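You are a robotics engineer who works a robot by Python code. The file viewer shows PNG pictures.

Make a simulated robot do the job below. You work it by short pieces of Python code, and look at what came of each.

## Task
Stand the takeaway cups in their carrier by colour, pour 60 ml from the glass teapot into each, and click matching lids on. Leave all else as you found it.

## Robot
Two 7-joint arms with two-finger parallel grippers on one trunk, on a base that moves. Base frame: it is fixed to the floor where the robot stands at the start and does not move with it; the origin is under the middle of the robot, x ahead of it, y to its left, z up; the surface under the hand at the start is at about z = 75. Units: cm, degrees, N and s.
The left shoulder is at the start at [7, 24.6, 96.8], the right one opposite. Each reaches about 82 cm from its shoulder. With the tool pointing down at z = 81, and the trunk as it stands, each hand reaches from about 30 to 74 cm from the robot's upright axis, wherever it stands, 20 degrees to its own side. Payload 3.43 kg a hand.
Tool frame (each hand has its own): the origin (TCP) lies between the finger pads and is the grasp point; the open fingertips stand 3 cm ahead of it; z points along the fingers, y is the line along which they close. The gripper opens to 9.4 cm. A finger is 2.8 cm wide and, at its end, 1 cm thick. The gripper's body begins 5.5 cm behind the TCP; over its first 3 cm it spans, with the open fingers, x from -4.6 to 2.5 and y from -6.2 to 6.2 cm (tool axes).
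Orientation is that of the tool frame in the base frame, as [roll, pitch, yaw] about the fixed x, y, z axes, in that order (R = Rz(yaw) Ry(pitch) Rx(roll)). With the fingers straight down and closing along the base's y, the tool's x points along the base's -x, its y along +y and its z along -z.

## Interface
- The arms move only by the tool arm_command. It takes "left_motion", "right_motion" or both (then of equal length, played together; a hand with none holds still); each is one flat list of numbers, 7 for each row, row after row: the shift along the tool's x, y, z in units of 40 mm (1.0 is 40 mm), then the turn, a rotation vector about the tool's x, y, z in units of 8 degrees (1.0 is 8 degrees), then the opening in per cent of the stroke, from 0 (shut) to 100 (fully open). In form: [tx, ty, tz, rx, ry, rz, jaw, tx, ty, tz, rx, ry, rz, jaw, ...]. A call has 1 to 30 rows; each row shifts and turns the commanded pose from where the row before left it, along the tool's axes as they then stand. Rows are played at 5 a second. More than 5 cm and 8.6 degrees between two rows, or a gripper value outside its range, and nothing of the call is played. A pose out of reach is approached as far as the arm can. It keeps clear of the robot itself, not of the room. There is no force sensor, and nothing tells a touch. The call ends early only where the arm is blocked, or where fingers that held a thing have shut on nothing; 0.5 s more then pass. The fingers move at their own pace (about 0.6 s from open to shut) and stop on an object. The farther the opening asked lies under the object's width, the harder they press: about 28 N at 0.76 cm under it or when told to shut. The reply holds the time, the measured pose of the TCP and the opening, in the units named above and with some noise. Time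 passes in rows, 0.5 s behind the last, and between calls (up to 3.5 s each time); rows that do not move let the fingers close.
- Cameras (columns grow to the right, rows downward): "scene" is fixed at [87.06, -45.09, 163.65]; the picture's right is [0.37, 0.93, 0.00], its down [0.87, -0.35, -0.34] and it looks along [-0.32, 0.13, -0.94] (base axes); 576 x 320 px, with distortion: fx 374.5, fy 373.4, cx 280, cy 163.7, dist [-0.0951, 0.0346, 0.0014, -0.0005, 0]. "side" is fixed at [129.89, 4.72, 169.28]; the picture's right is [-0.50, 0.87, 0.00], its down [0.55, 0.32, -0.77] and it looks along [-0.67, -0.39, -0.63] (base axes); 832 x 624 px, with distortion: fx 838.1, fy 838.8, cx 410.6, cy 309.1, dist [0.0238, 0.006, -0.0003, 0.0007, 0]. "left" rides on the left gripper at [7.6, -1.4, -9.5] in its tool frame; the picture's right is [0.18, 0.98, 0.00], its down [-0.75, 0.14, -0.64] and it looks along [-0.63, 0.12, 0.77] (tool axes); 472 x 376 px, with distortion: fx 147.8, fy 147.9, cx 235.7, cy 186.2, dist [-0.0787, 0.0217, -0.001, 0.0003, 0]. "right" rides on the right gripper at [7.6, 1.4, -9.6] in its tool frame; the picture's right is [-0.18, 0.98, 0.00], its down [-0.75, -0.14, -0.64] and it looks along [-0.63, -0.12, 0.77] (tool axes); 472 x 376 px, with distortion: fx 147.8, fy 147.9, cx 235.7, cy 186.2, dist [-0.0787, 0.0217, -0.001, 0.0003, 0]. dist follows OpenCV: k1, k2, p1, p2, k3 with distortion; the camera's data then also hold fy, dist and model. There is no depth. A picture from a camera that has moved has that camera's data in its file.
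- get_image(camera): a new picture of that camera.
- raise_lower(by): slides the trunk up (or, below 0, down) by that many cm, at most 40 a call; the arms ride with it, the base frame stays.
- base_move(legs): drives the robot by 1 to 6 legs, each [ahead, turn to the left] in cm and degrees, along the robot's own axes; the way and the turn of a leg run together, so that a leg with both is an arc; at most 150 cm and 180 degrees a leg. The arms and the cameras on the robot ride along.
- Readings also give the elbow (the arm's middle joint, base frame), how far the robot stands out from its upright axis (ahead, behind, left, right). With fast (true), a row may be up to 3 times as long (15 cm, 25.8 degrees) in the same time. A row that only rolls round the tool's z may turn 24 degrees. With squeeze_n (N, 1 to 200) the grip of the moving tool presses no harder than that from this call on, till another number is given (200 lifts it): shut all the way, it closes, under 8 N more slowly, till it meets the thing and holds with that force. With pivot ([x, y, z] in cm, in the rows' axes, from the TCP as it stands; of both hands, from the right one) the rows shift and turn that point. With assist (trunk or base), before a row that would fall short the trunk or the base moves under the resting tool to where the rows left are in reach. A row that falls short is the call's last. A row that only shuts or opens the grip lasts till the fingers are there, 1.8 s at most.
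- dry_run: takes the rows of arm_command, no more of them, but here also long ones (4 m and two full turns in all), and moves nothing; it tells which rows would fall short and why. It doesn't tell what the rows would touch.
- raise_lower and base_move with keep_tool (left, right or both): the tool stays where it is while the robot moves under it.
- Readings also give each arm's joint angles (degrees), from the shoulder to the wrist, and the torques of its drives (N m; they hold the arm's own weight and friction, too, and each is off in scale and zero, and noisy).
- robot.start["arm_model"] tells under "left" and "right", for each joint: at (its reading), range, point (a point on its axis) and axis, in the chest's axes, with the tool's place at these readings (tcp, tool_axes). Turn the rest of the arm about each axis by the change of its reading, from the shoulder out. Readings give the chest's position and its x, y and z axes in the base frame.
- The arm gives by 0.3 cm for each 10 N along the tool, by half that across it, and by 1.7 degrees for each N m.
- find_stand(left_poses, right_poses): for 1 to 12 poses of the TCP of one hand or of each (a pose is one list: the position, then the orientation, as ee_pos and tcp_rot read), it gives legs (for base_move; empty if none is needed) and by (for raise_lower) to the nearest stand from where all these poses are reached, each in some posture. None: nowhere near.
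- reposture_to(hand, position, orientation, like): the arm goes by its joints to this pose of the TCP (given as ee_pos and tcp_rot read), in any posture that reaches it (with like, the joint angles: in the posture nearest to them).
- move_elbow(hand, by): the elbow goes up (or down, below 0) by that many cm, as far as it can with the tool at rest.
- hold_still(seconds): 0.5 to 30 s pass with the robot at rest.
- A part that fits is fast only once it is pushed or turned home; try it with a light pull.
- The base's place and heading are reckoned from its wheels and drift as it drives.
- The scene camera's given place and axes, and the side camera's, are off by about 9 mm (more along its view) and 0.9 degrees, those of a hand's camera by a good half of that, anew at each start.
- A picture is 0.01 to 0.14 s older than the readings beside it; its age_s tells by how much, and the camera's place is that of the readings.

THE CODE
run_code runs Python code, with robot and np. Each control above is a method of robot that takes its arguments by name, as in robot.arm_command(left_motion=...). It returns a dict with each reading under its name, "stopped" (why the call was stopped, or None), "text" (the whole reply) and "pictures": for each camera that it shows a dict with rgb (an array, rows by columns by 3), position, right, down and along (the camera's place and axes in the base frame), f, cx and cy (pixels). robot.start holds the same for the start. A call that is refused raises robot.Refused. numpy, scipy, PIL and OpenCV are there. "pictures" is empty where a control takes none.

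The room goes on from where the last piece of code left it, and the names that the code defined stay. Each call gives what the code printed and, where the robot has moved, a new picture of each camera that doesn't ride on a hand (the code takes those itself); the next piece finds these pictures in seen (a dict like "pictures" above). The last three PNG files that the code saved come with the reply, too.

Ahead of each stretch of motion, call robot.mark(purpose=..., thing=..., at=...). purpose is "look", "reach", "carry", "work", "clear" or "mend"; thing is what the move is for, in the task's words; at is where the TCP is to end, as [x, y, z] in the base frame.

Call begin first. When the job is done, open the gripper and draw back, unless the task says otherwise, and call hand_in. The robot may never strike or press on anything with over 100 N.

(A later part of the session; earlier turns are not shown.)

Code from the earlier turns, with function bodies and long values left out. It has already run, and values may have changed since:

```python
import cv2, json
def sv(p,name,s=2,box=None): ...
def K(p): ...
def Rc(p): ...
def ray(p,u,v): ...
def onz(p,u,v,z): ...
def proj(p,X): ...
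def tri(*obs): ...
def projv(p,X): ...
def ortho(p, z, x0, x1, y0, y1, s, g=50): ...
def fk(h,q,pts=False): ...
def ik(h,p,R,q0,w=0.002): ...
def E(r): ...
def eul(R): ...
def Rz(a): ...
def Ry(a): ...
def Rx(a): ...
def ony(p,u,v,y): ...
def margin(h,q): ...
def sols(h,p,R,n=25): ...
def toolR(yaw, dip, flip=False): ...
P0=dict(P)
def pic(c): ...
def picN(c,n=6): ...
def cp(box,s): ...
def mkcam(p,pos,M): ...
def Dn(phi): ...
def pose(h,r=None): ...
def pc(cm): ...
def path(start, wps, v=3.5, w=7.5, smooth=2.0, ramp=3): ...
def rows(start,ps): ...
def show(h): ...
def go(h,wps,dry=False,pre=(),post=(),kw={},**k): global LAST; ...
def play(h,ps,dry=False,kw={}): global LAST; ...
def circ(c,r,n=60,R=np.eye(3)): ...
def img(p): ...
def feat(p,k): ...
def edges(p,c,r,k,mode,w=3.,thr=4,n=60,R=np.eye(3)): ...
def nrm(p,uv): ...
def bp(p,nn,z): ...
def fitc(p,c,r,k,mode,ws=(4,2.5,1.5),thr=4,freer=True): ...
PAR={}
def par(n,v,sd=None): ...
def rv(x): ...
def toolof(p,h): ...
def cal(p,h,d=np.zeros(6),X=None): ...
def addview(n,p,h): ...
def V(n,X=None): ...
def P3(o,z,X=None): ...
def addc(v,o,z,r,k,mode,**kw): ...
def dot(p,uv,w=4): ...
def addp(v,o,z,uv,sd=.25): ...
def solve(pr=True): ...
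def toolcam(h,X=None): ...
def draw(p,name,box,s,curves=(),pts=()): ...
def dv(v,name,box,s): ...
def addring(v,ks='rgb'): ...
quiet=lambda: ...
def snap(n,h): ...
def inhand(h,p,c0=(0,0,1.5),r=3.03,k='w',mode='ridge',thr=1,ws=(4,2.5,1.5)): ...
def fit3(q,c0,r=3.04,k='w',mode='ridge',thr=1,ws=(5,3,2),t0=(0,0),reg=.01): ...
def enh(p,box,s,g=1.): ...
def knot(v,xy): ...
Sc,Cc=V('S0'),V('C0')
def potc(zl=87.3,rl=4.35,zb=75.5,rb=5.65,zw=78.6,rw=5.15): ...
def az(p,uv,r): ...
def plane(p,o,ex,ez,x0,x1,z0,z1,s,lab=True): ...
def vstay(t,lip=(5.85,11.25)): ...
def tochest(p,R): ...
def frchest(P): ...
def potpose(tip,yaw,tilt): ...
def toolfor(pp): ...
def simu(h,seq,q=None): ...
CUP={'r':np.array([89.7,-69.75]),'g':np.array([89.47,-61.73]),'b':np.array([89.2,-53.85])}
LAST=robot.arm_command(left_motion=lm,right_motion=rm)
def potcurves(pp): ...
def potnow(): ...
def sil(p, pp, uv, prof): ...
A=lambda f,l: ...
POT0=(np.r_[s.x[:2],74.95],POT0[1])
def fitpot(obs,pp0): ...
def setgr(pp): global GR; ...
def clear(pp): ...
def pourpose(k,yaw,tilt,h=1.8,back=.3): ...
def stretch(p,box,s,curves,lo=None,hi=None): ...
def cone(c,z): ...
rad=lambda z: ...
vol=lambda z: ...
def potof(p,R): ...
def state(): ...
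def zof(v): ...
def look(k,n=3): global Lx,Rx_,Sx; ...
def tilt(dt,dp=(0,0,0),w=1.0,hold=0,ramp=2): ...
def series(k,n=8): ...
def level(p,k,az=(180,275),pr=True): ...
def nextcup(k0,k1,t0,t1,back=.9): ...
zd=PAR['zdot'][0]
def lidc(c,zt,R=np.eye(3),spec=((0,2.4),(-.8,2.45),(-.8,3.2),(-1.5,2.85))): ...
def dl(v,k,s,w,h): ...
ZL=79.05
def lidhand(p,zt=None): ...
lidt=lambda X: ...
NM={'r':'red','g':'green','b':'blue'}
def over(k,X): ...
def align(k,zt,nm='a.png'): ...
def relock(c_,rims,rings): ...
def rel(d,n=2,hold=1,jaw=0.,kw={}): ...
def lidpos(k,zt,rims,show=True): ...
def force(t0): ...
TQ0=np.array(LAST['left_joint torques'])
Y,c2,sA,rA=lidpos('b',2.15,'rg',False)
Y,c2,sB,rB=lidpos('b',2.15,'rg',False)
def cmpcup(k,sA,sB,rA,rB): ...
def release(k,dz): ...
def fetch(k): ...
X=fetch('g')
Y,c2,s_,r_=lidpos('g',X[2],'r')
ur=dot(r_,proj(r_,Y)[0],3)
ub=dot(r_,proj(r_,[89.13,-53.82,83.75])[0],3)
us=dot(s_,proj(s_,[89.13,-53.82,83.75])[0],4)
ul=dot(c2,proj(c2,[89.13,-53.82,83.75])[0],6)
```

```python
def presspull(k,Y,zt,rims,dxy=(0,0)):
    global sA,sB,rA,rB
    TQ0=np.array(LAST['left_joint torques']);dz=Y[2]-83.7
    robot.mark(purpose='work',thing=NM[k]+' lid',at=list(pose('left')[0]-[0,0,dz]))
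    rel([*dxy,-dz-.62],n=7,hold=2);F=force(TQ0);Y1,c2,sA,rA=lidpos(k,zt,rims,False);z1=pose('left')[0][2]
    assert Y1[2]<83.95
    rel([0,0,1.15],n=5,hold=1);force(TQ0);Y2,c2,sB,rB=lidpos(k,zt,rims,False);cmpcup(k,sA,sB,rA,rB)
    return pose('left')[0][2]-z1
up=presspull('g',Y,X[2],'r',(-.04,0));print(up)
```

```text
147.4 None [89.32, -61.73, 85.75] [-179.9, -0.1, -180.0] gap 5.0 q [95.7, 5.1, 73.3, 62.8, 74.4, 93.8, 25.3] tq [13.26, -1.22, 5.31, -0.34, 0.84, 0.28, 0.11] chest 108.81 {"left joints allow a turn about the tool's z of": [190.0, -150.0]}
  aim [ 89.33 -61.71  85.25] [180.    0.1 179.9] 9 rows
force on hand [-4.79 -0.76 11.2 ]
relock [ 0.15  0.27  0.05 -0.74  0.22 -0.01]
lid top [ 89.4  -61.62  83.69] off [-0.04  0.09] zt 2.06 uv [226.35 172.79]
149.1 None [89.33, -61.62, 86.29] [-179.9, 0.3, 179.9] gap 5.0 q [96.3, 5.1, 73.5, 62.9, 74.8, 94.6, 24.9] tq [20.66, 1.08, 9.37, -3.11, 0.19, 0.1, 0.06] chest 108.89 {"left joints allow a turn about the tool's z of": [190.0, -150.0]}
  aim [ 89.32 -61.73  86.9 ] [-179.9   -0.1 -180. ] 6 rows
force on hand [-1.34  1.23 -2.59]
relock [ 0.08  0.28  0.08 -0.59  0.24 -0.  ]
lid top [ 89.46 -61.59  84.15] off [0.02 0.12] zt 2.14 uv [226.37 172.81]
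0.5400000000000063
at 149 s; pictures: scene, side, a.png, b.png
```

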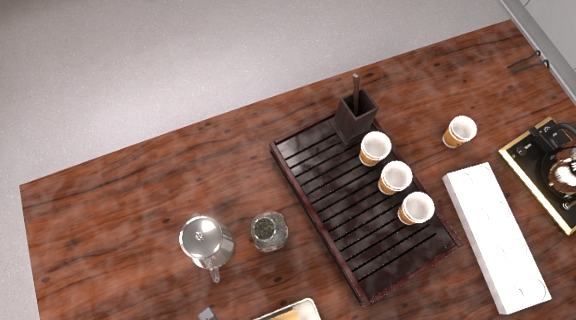

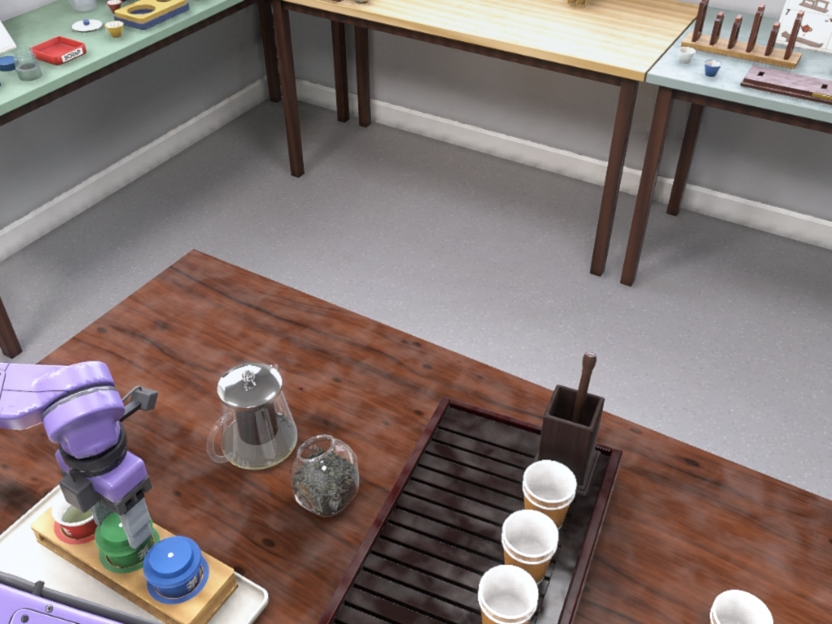

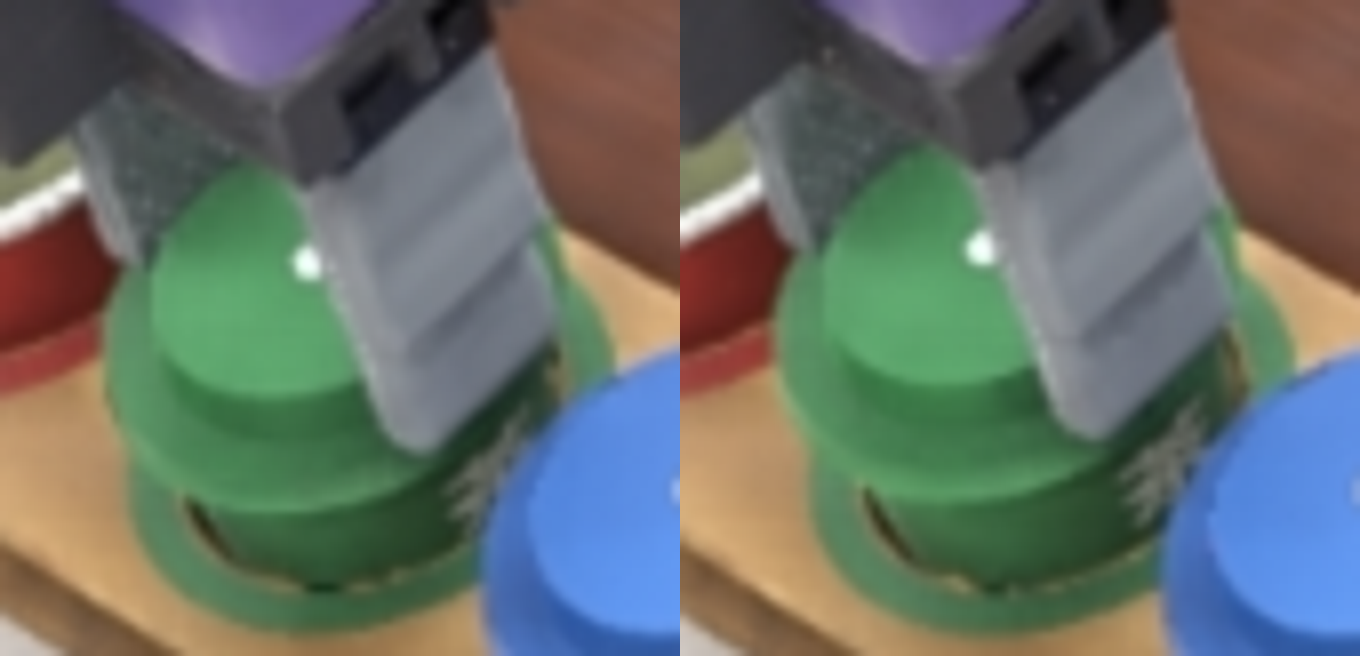

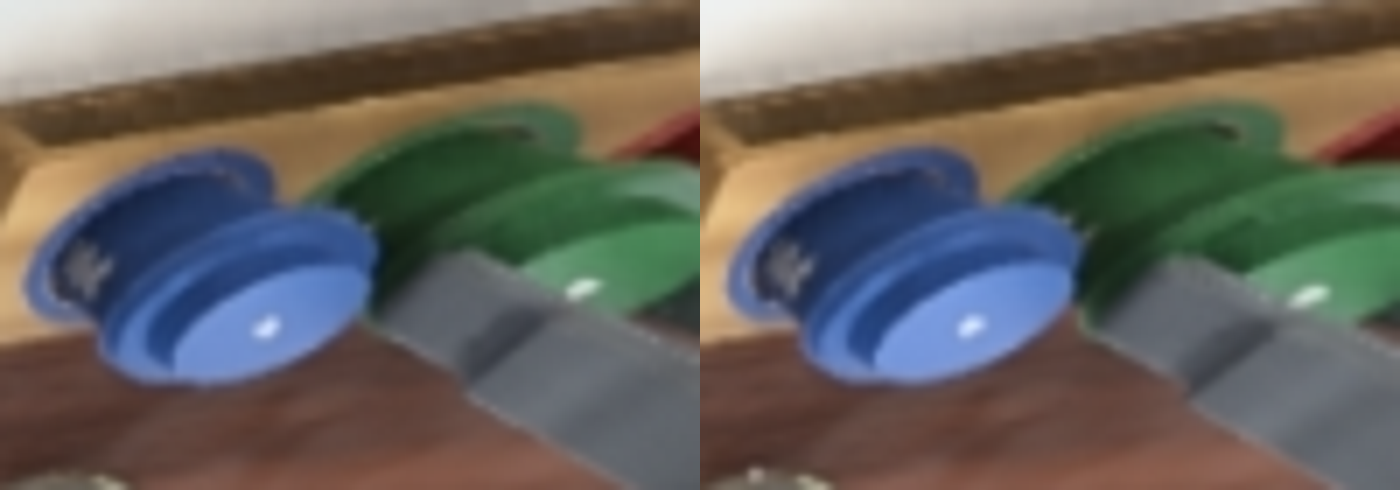

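```python
def shift(pa,pb,box):
    f=lambda p,b:cv2.resize(feat(p,'w')[b[1]:b[3],b[0]:b[2]],None,fx=8,fy=8,interpolation=cv2.INTER_CUBIC)
    m=cv2.matchTemplate(f(pb,(box[0]-4,box[1]-4,box[2]+4,box[3]+4)),f(pa,box),cv2.TM_CCOEFF_NORMED);j,i=np.unravel_index(m.argmax(),m.shape);return (i/8-4,j/8-4,round(float(m.max()),2))
u,v=proj(sA,[*CUP['g'],82])[0].round().astype(int);sh=shift(sA,sB,(u-42+53,v-40+57,u-42+60,v-40+67));print(sh);assert sh[1]<-1
release('g',.5);X=fetch('r');over('r',X);Y,c2,s_,r_=lidpos('r',X[2],'')
```

```text
(np.float64(-0.875), np.float64(-1.5), 0.98)
150.0 None [89.29, -61.63, 85.91] [-179.8, 0.3, 179.9] gap 5.0 q [95.8, 4.8, 73.3, 62.2, 74.7, 94.4, 24.7] tq [19.69, 2.01, 9.68, -2.55, 0.1, -0.14, 0.1] chest 108.89 {"left joints allow a turn about the tool's z of": [190.0, -150.0]}
  aim [ 89.33 -61.62  85.79] [-179.9    0.3  179.9] 4 rows
150.6 None [89.27, -61.6, 85.89] [-179.8, 0.4, 179.9] gap 6.39 q [95.8, 4.7, 73.3, 62.2, 74.7, 94.4, 24.7] tq [19.85, 1.33, 8.79, -3.08, 0.02, -0.03, 0.08] chest 108.89 {"left joints allow a turn about the tool's z of": [190.0, -150.0]}
  aim [ 89.29 -61.63  85.91] [-179.8    0.3  179.9] 1 rows
15 rows every row is in reach
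154.0 None [106.81, -61.25, 79.13] [-180.0, -0.2, 179.9] gap 6.34 q [91.7, 17.5, 71.3, 105.3, 61.6, 85.5, 61.2] tq [13.48, -0.53, 8.13, -0.47, 0.0, -0.18, 0.18] chest 108.74 {"left joints allow a turn about the tool's z of": [240.0, -190.0]}
  aim [106.67 -61.21  79.08] [180.   0. 180.] 15 rows
lid in hand [ 0.02 -0.1   2.14] [225.82 171.94]
156.2 None [106.82, -61.27, 79.14] [-180.0, -0.1, -180.0] gap 5.02 q [91.7, 17.6, 71.3, 105.3, 61.8, 85.5, 61.1] tq [13.95, 0.62, 8.35, 0.79, -0.06, -0.15, 0.15] chest 108.72 {"left joints allow a turn about the tool's z of": [240.0, -190.0]}
  aim [106.81 -61.25  79.13] [180.   -0.2 179.9] 2 rows
lid in hand [ 0.03 -0.03  2.15] [226.53 171.89]
160.1 None [89.77, -69.87, 87.51] [-180.0, -0.1, 179.9] gap 5.01 q [99.5, 19.6, 72.5, 75.6, 74.2, 94.0, 23.1] tq [19.57, 0.94, 10.12, -3.01, -0.04, -0.07, 0.13] chest 108.82 {"left joints allow a turn about the tool's z of": [190.0, -150.0]}
  aim [ 89.7  -69.69  87.52] [180.   0. 180.] 18 rows
relock [-0.09 -0.16  0.03 -0.08  0.01  0.  ]
lid top [ 89.59 -69.73  85.36] off [-0.09 -0.01] zt 2.15 uv [226.51 171.92]
at 160 s; pictures: scene, side, c.png, b.png, a.png
```

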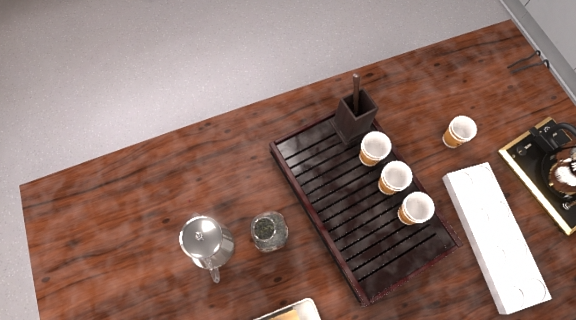

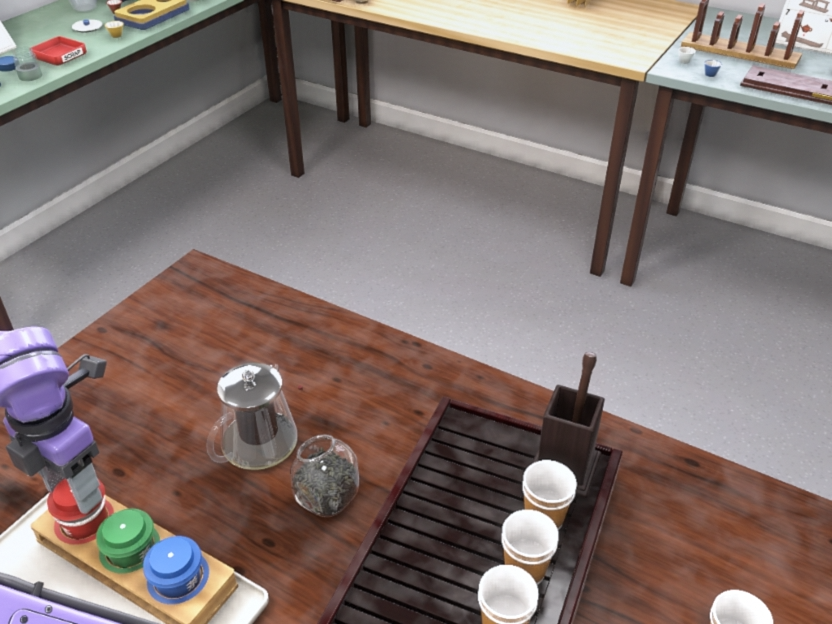

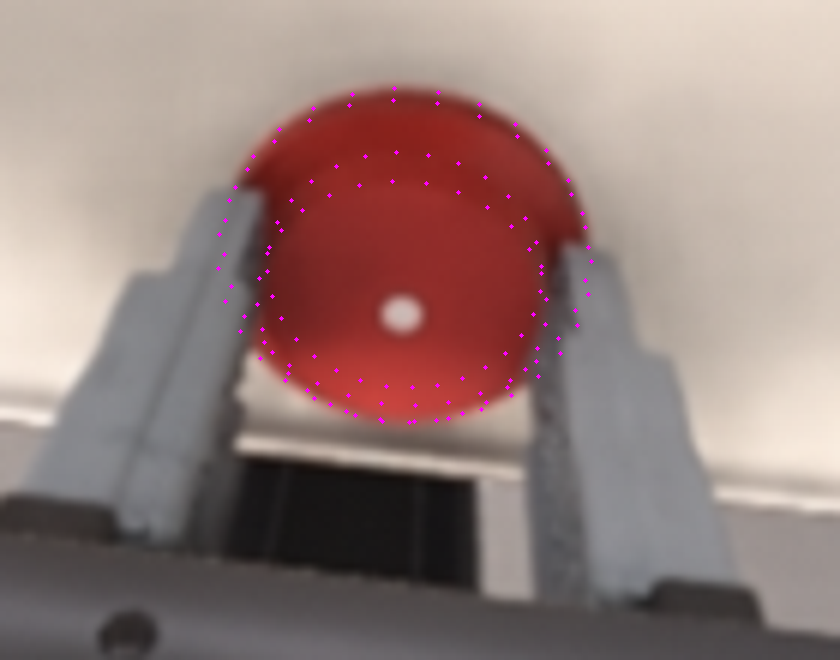

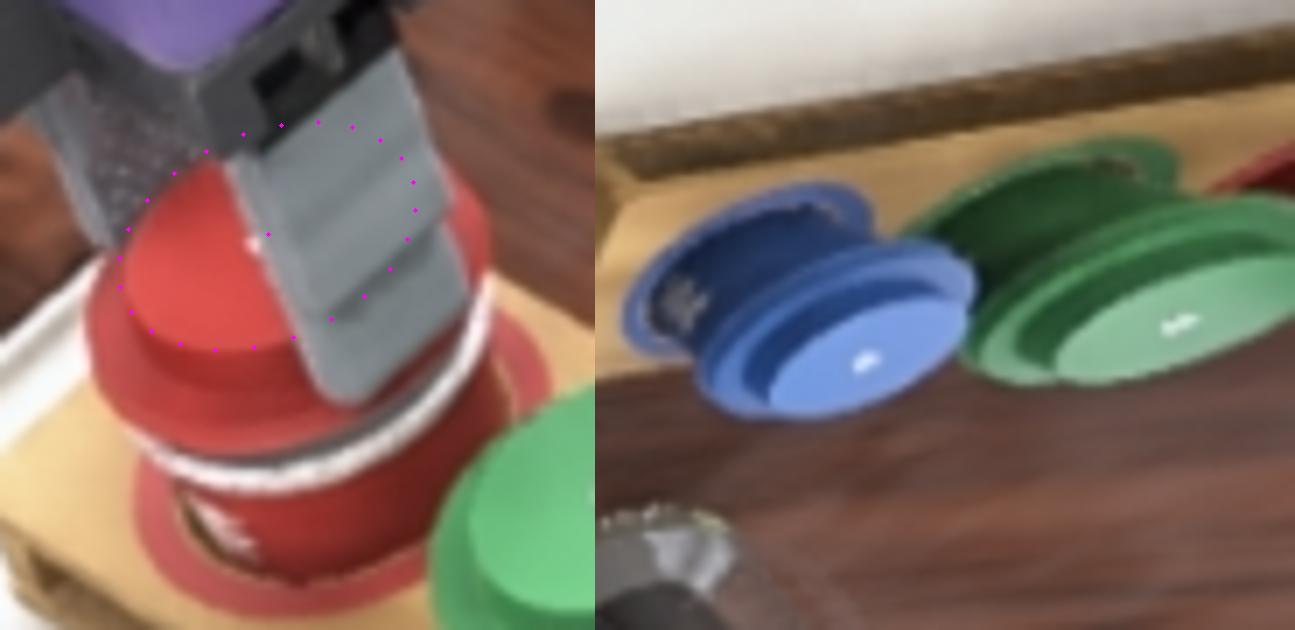

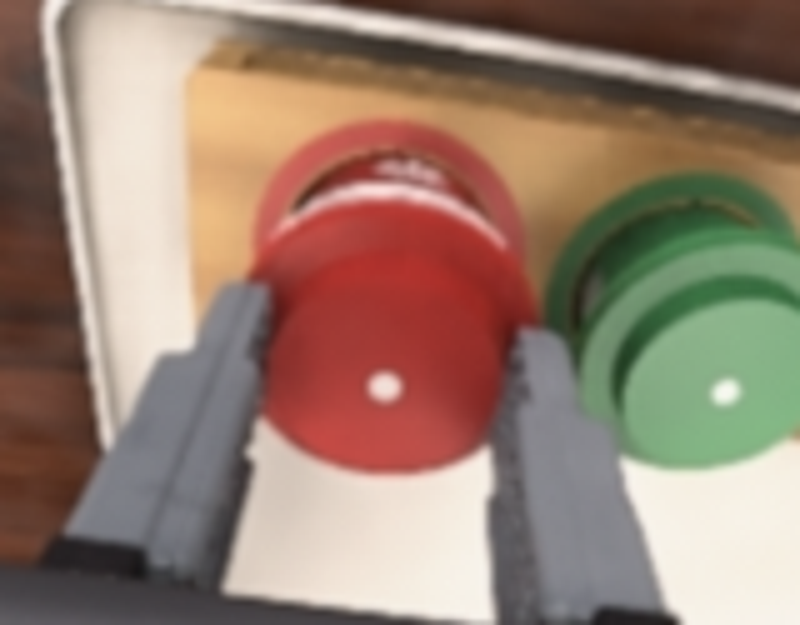

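```python
rel([.06,0,-1.0],n=3);Y,c2,s_,r_=lidpos('r',X[2],'')
```

```text
161.1 None [89.62, -69.74, 86.5] [-180.0, 0.1, 180.0] gap 5.01 q [98.4, 19.3, 72.3, 75.3, 73.9, 92.9, 23.6] tq [19.29, 1.06, 10.01, -2.89, -0.1, -0.09, 0.13] chest 108.82 {"left joints allow a turn about the tool's z of": [190.0, -150.0]}
  aim [ 89.83 -69.87  86.51] [180.   -0.1 179.9] 4 rows
relock [ 0.04 -0.    0.01 -0.06 -0.03  0.07]
lid top [ 89.58 -69.71  84.28] off [-0.1   0.01] zt 2.22 uv [226.53 171.92]
at 161 s; pictures: scene, side, b.png, a.png
```

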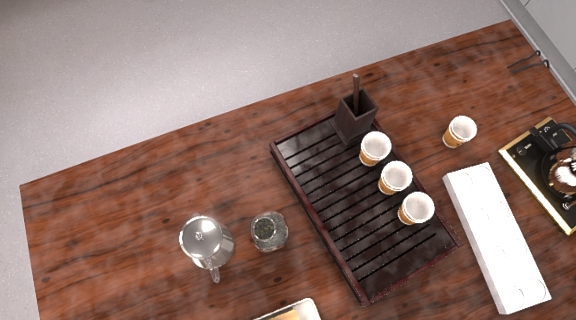

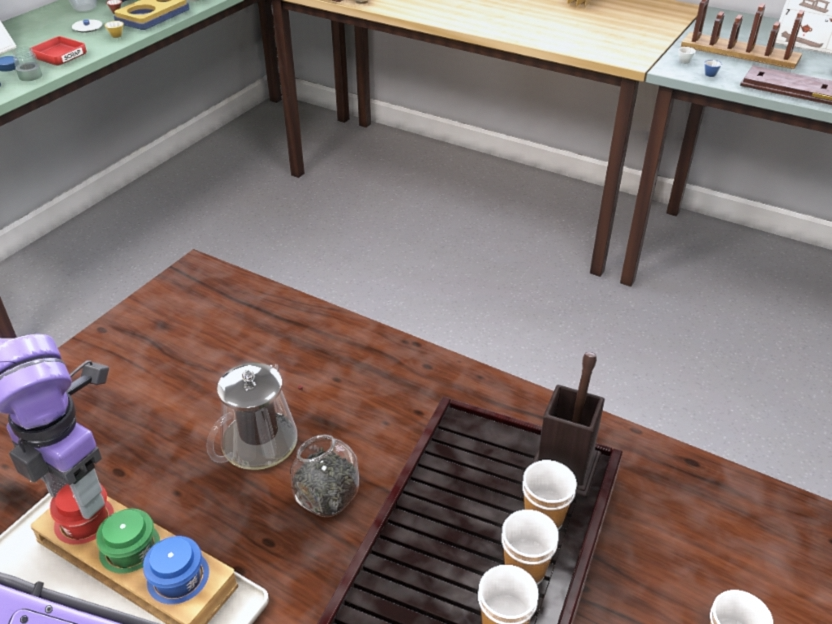

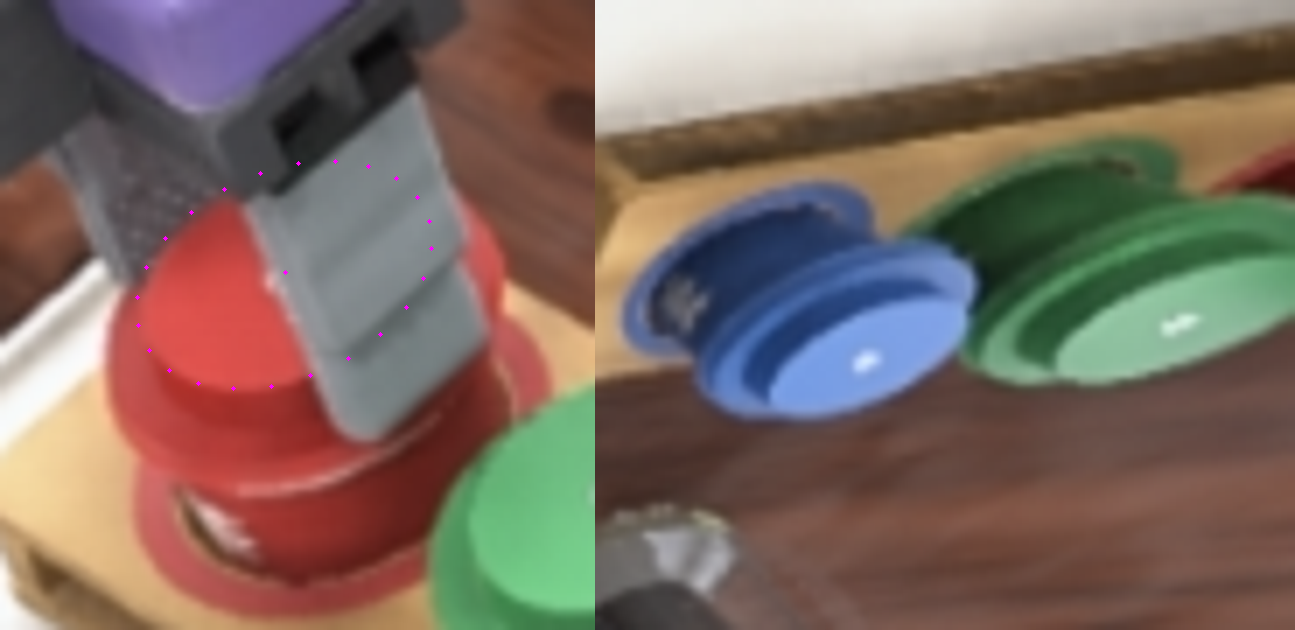

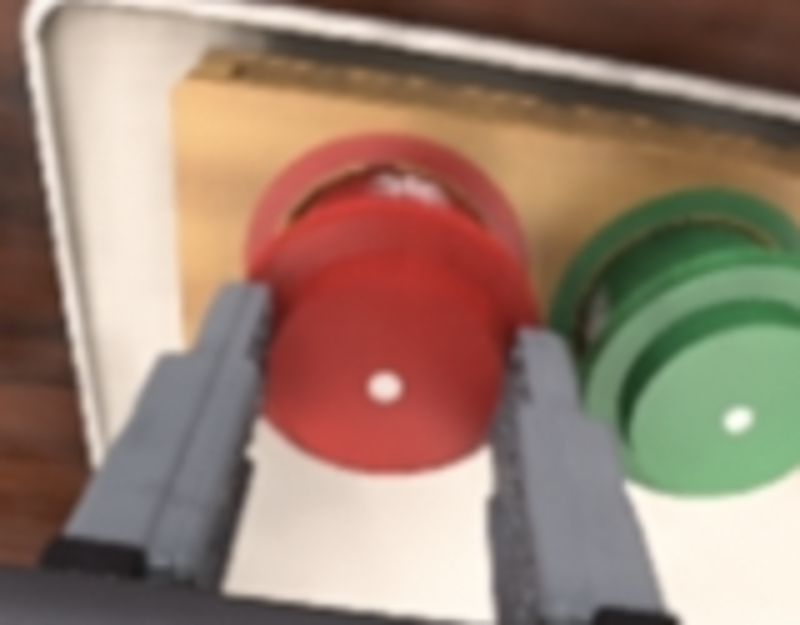

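```python
up=presspull('r',Y+[0,0,.05],X[2],'',(.09,0));print(up)
u,v=proj(sA,[*CUP['r'],83])[0].round().astype(int);print(shift(sA,sB,(u-42+30,v-45+74,u-42+39,v-45+81)))
```

```text
162.9 None [89.69, -69.76, 85.82] [179.8, -0.3, 180.0] gap 5.01 q [97.6, 19.4, 72.2, 75.2, 73.7, 92.0, 24.1] tq [12.8, -2.36, 5.22, -0.06, 0.8, -0.22, 0.04] chest 108.7 {"left joints allow a turn about the tool's z of": [190.0, -150.0]}
  aim [ 89.71 -69.74  85.25] [180.    0.1 180. ] 9 rows
force on hand [-2.55 -4.32 13.58]
relock [-0.11 -0.09  0.05 -0.04  0.05  0.02]
lid top [ 89.61 -69.77  83.66] off [-0.06 -0.05] zt 2.16 uv [226.52 171.91]
164.6 None [89.6, -69.84, 86.31] [179.7, 0.0, 180.0] gap 5.01 q [98.2, 19.6, 72.4, 75.5, 74.0, 92.5, 23.7] tq [20.41, 1.55, 10.95, -2.64, 0.19, -0.07, 0.06] chest 108.78 {"left joints allow a turn about the tool's z of": [190.0, -150.0]}
  aim [ 89.69 -69.76  86.97] [179.8  -0.3 180. ] 6 rows
force on hand [-1.66  0.86 -3.22]
relock [-0.03 -0.01 -0.03 -0.06  0.07  0.06]
lid top [ 89.62 -69.75  84.04] off [-0.06 -0.02] zt 2.27 uv [226.54 171.94]
0.4900000000000091
(np.float64(-0.375), np.float64(-1.375), 0.96)
at 165 s; pictures: scene, side, a.png, b.png
```

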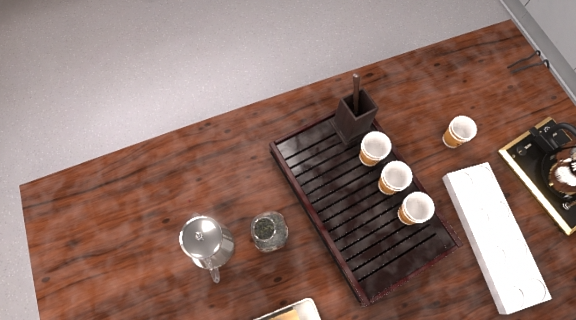

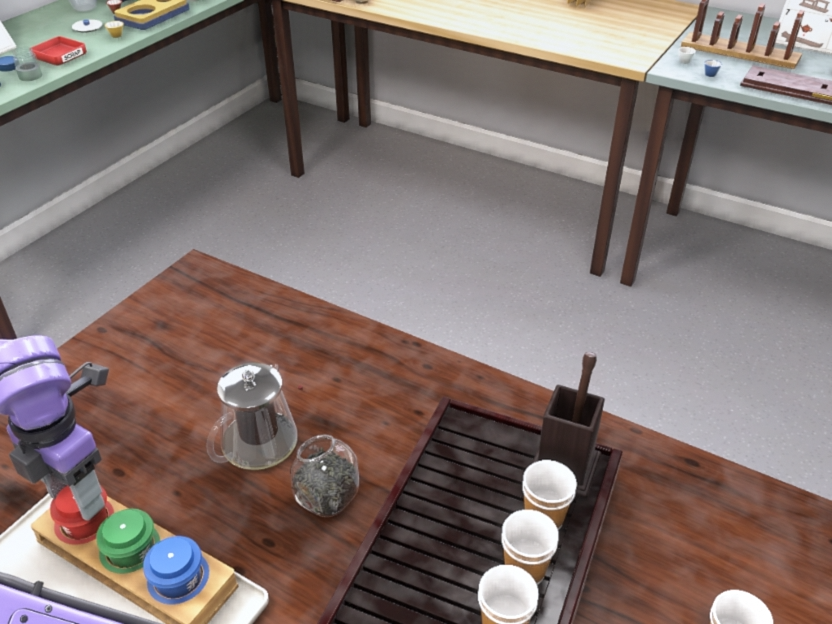

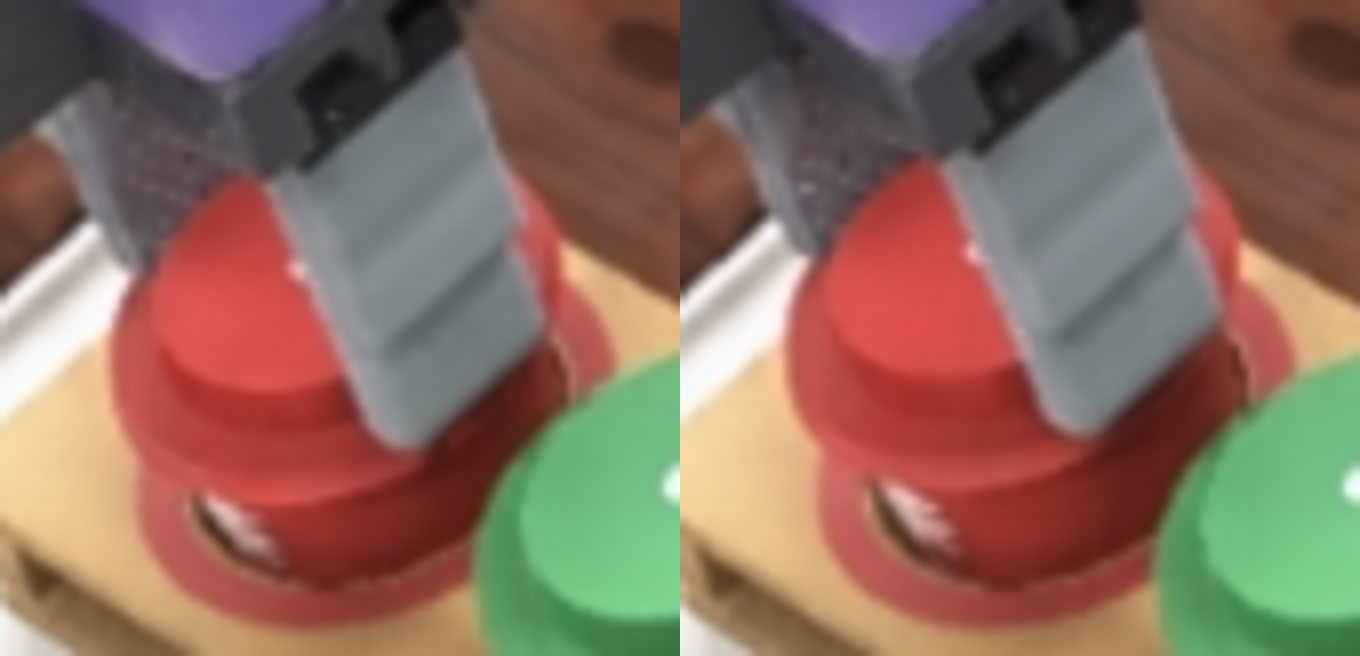

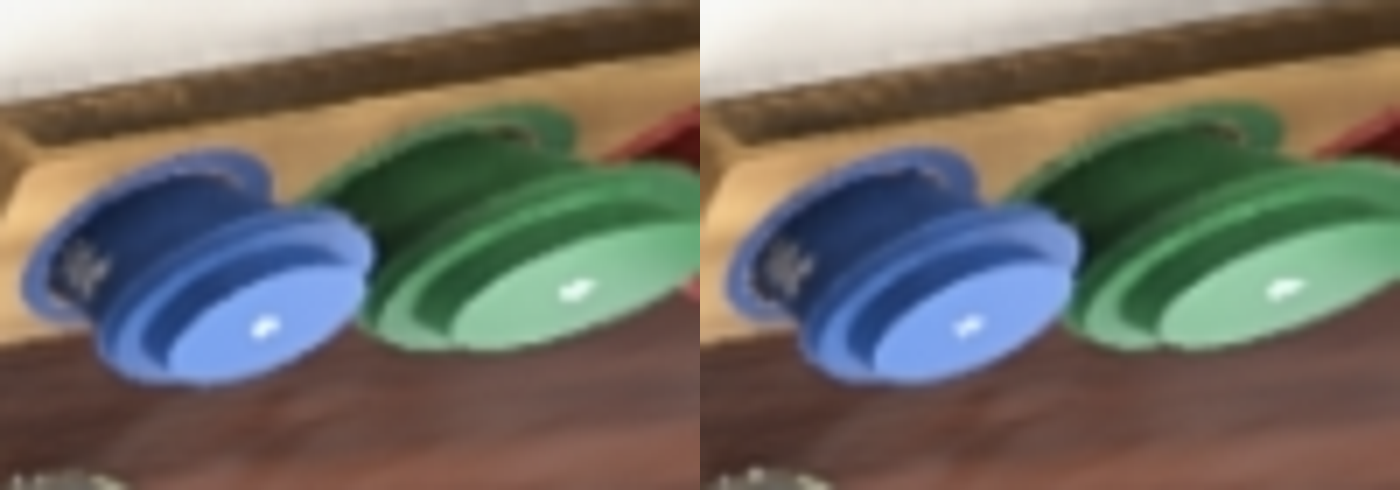

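```python
release('r',.48)
p0=pose('left')[0];robot.mark(purpose='clear',thing='red lid',at=[96,-72,103])
go('left',[(p0+[0,0,5],Dn(180),pc(6.6)),([96,-72,103],None,100)],v=3)
Lf=cal(picN('left',4),'left');Sf=cal(picN('side',4),'side');Cf=picN('scene',3)
for k in 'rgb':
    Xk=[*PAR[k+'in'],83.7];print(k,tri((Lf,*dot(Lf,proj(Lf,Xk)[0],5)),(Sf,*dot(Sf,proj(Sf,Xk)[0],4))),PAR[k+'ring'])
print('pot',tri((Sf,248,374),(Cc,198.5,236)),POT0[0])
sv(Lf,'a.png',3);sv(Sf,'b.png',3.5,(0,330,380,624));sv(np.vstack([P0['scene']['rgb'],Cf['rgb']]),'c.png',2)
```

```text
165.5 None [89.62, -69.81, 85.94] [179.7, 0.1, 180.0] gap 5.01 q [97.8, 19.5, 72.3, 75.3, 74.0, 92.2, 23.8] tq [19.54, 0.46, 10.03, -2.8, -0.03, -0.23, 0.11] chest 108.78 {"left joints allow a turn about the tool's z of": [190.0, -150.0]}
  aim [ 89.6  -69.84  85.83] [179.7   0.  180. ] 4 rows
166.1 None [89.61, -69.8, 85.93] [179.7, 0.1, 180.0] gap 6.4 q [97.8, 19.5, 72.2, 75.3, 73.9, 92.2, 23.8] tq [19.55, 0.83, 9.66, -2.72, -0.01, -0.1, 0.12] chest 108.78 {"left joints allow a turn about the tool's z of": [190.0, -150.0]}
  aim [ 89.62 -69.81  85.94] [179.7   0.1 180. ] 1 rows
168.6 None [96.16, -71.97, 102.73] [-179.9, -0.1, -180.0] gap 9.29 q [118.1, 29.7, 75.8, 91.7, 78.7, 109.4, 21.5] tq [17.66, 0.79, 10.0, -5.15, 0.14, 0.12, 0.03] chest 108.78 {"left joints allow a turn about the tool's z of": [190.0, -150.0]}
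  aim [ 96. -72. 103.] [180.   0. 180.] 10 rows
r (array([ 89.59, -69.94,  83.48]), [0.01, 0.01]) [ 89.7 -69.9]
g (array([ 89.32, -61.77,  83.49]), [0.03, 0.03]) [ 89.39 -61.85]
b (array([ 89.1 , -53.9 ,  83.49]), [0.02, 0.02]) [ 89.1  -53.78]
pot (array([ 65.21, -62.02,  89.31]), [0.02, 0.02]) [ 63.2  -62.25  74.95]
at 169 s; pictures: scene, side, a.png, b.png, c.png
```

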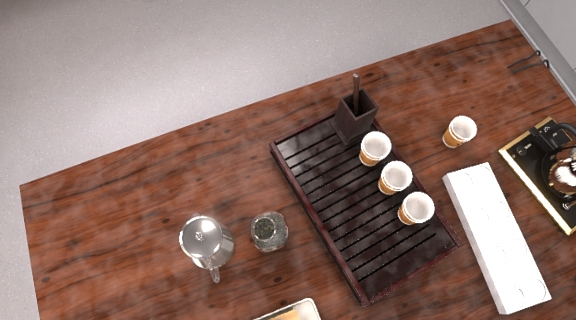

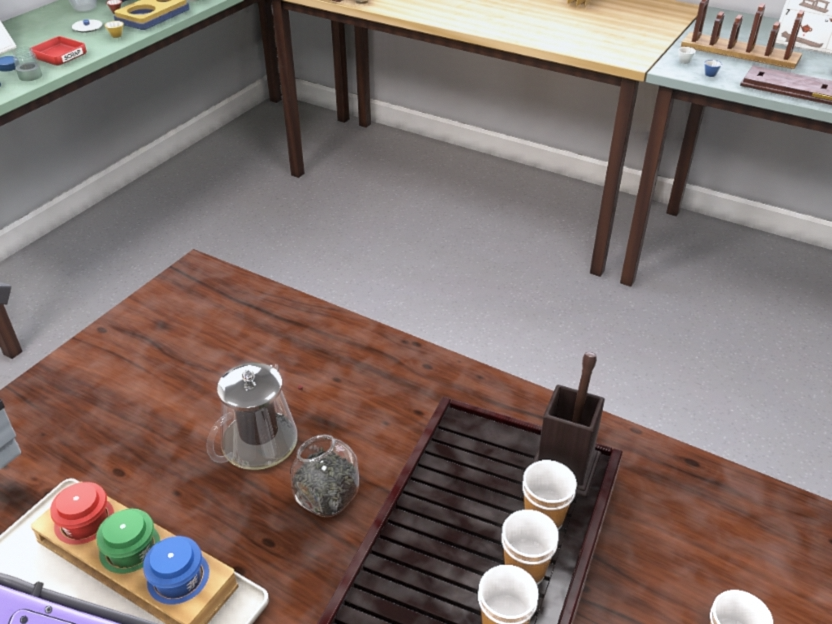

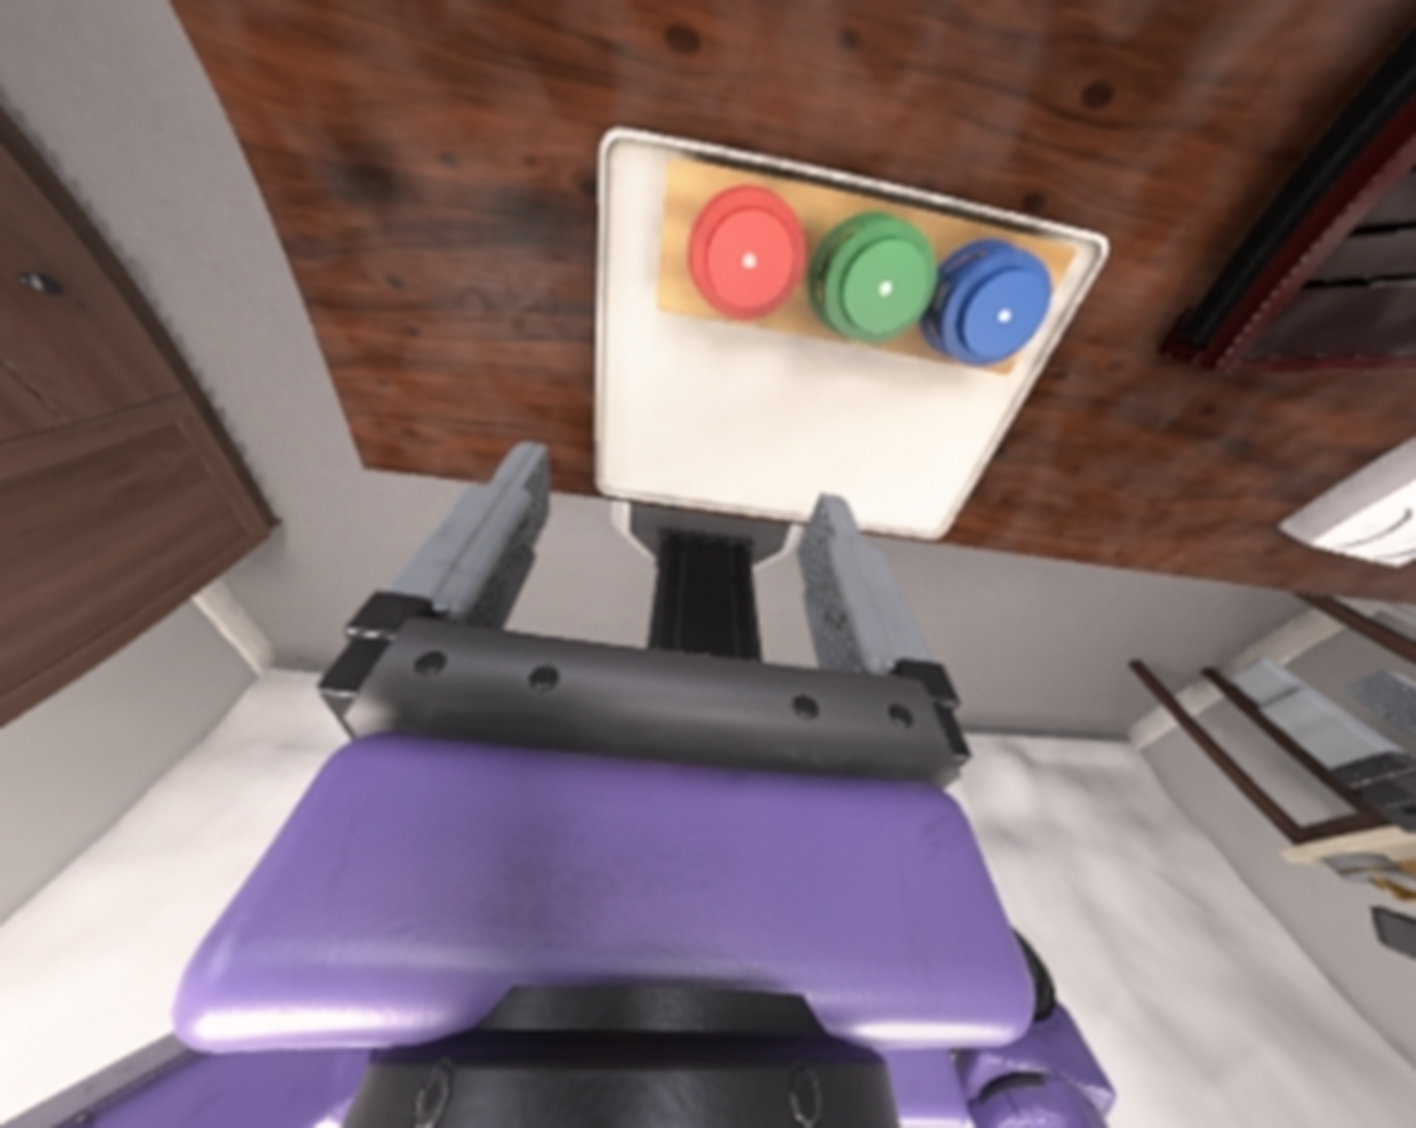

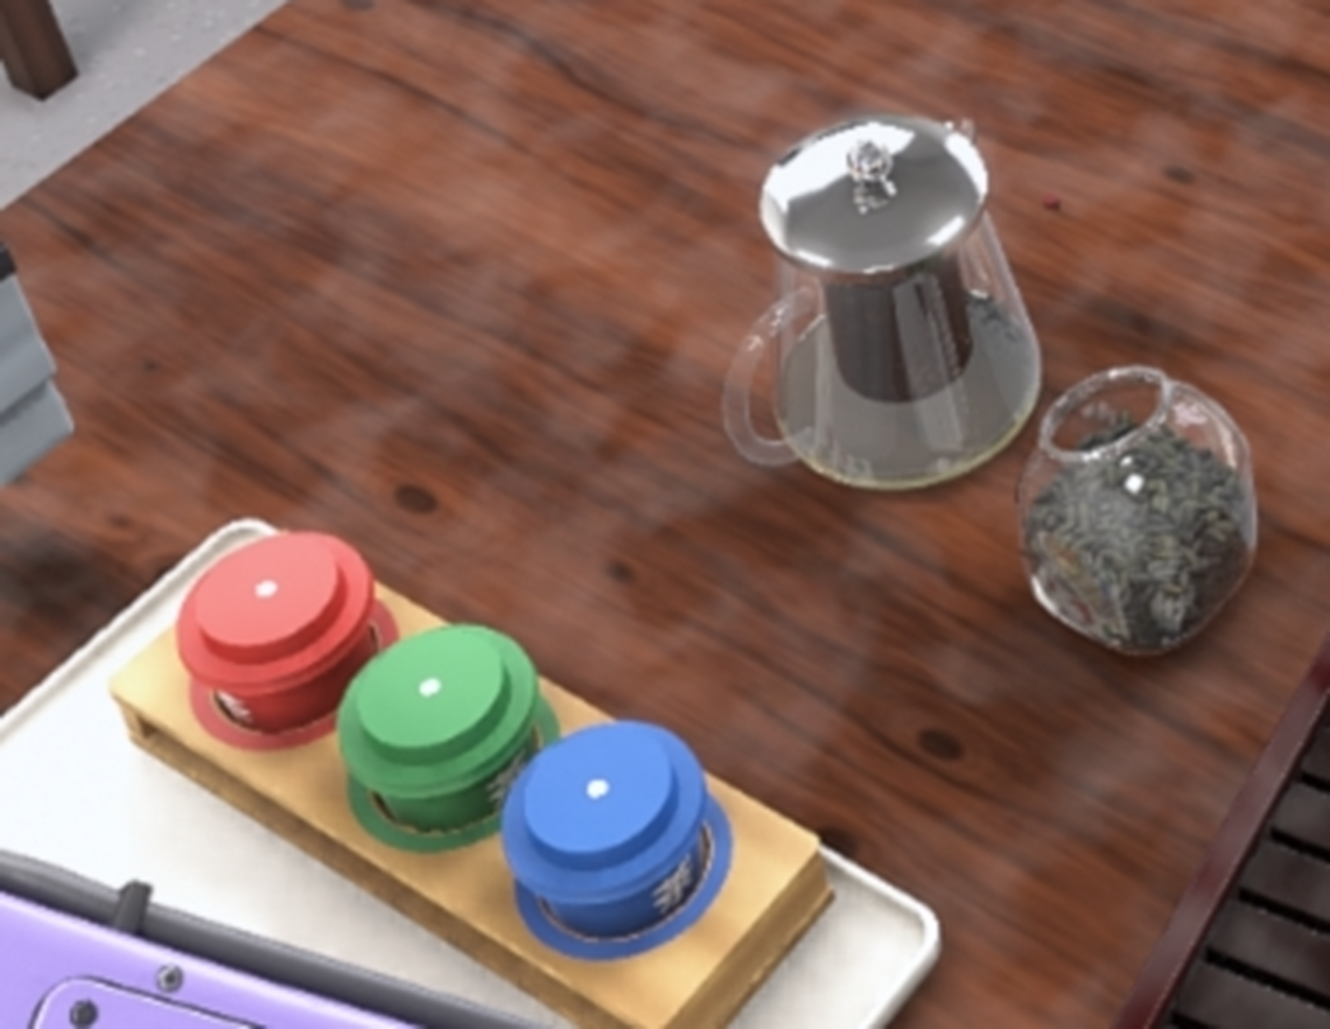

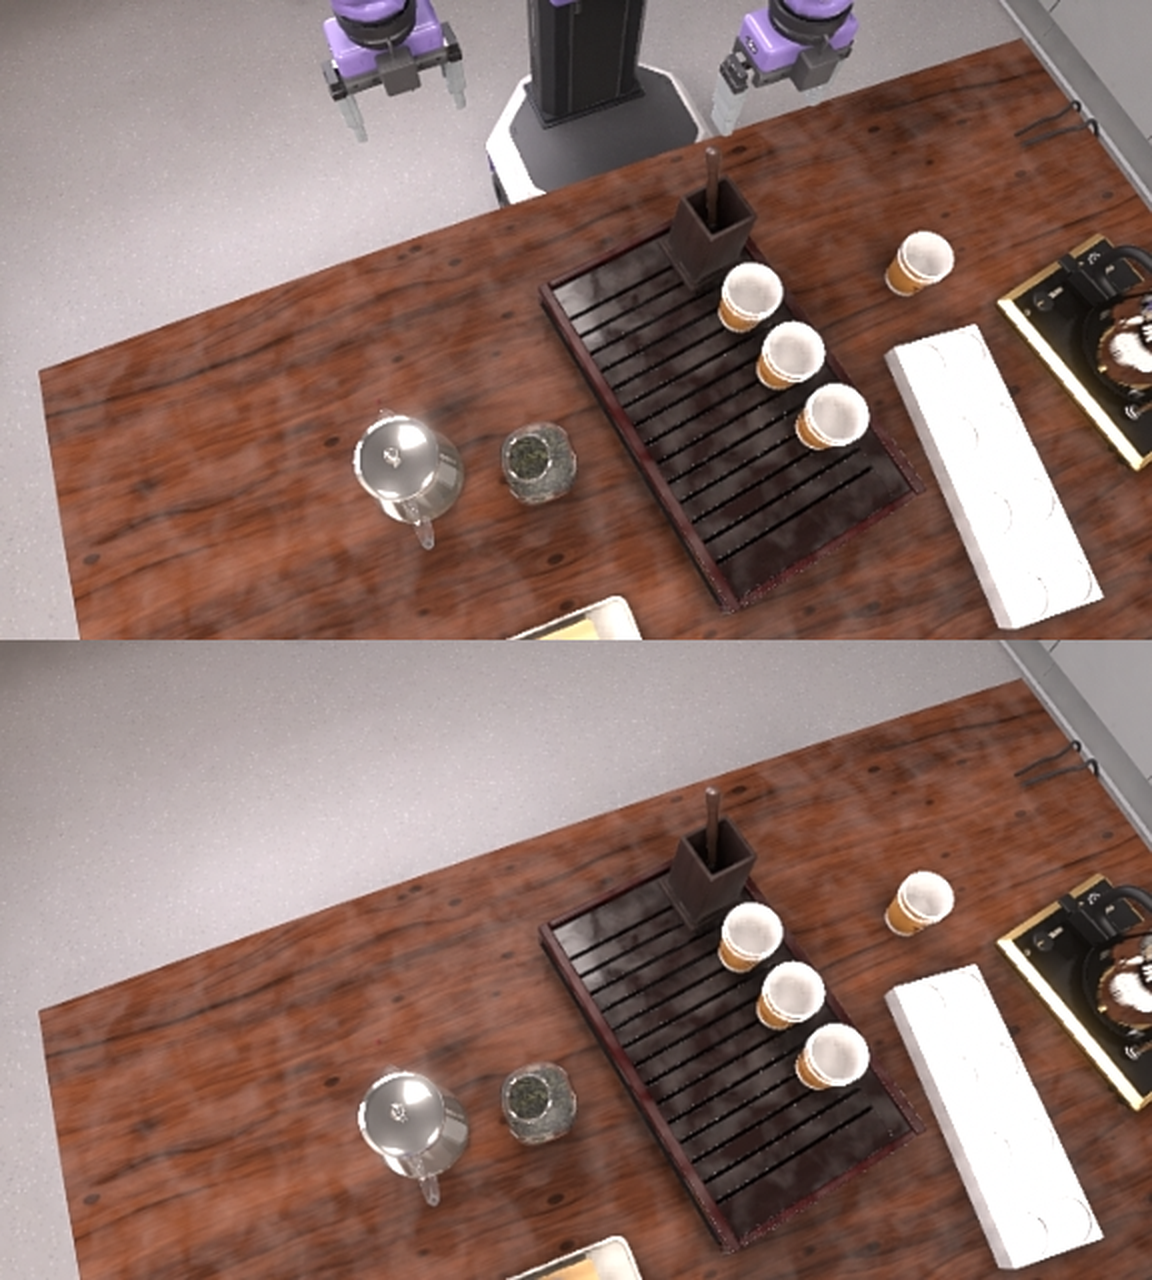

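Request:
hand_in()

```text
Handed in.
```

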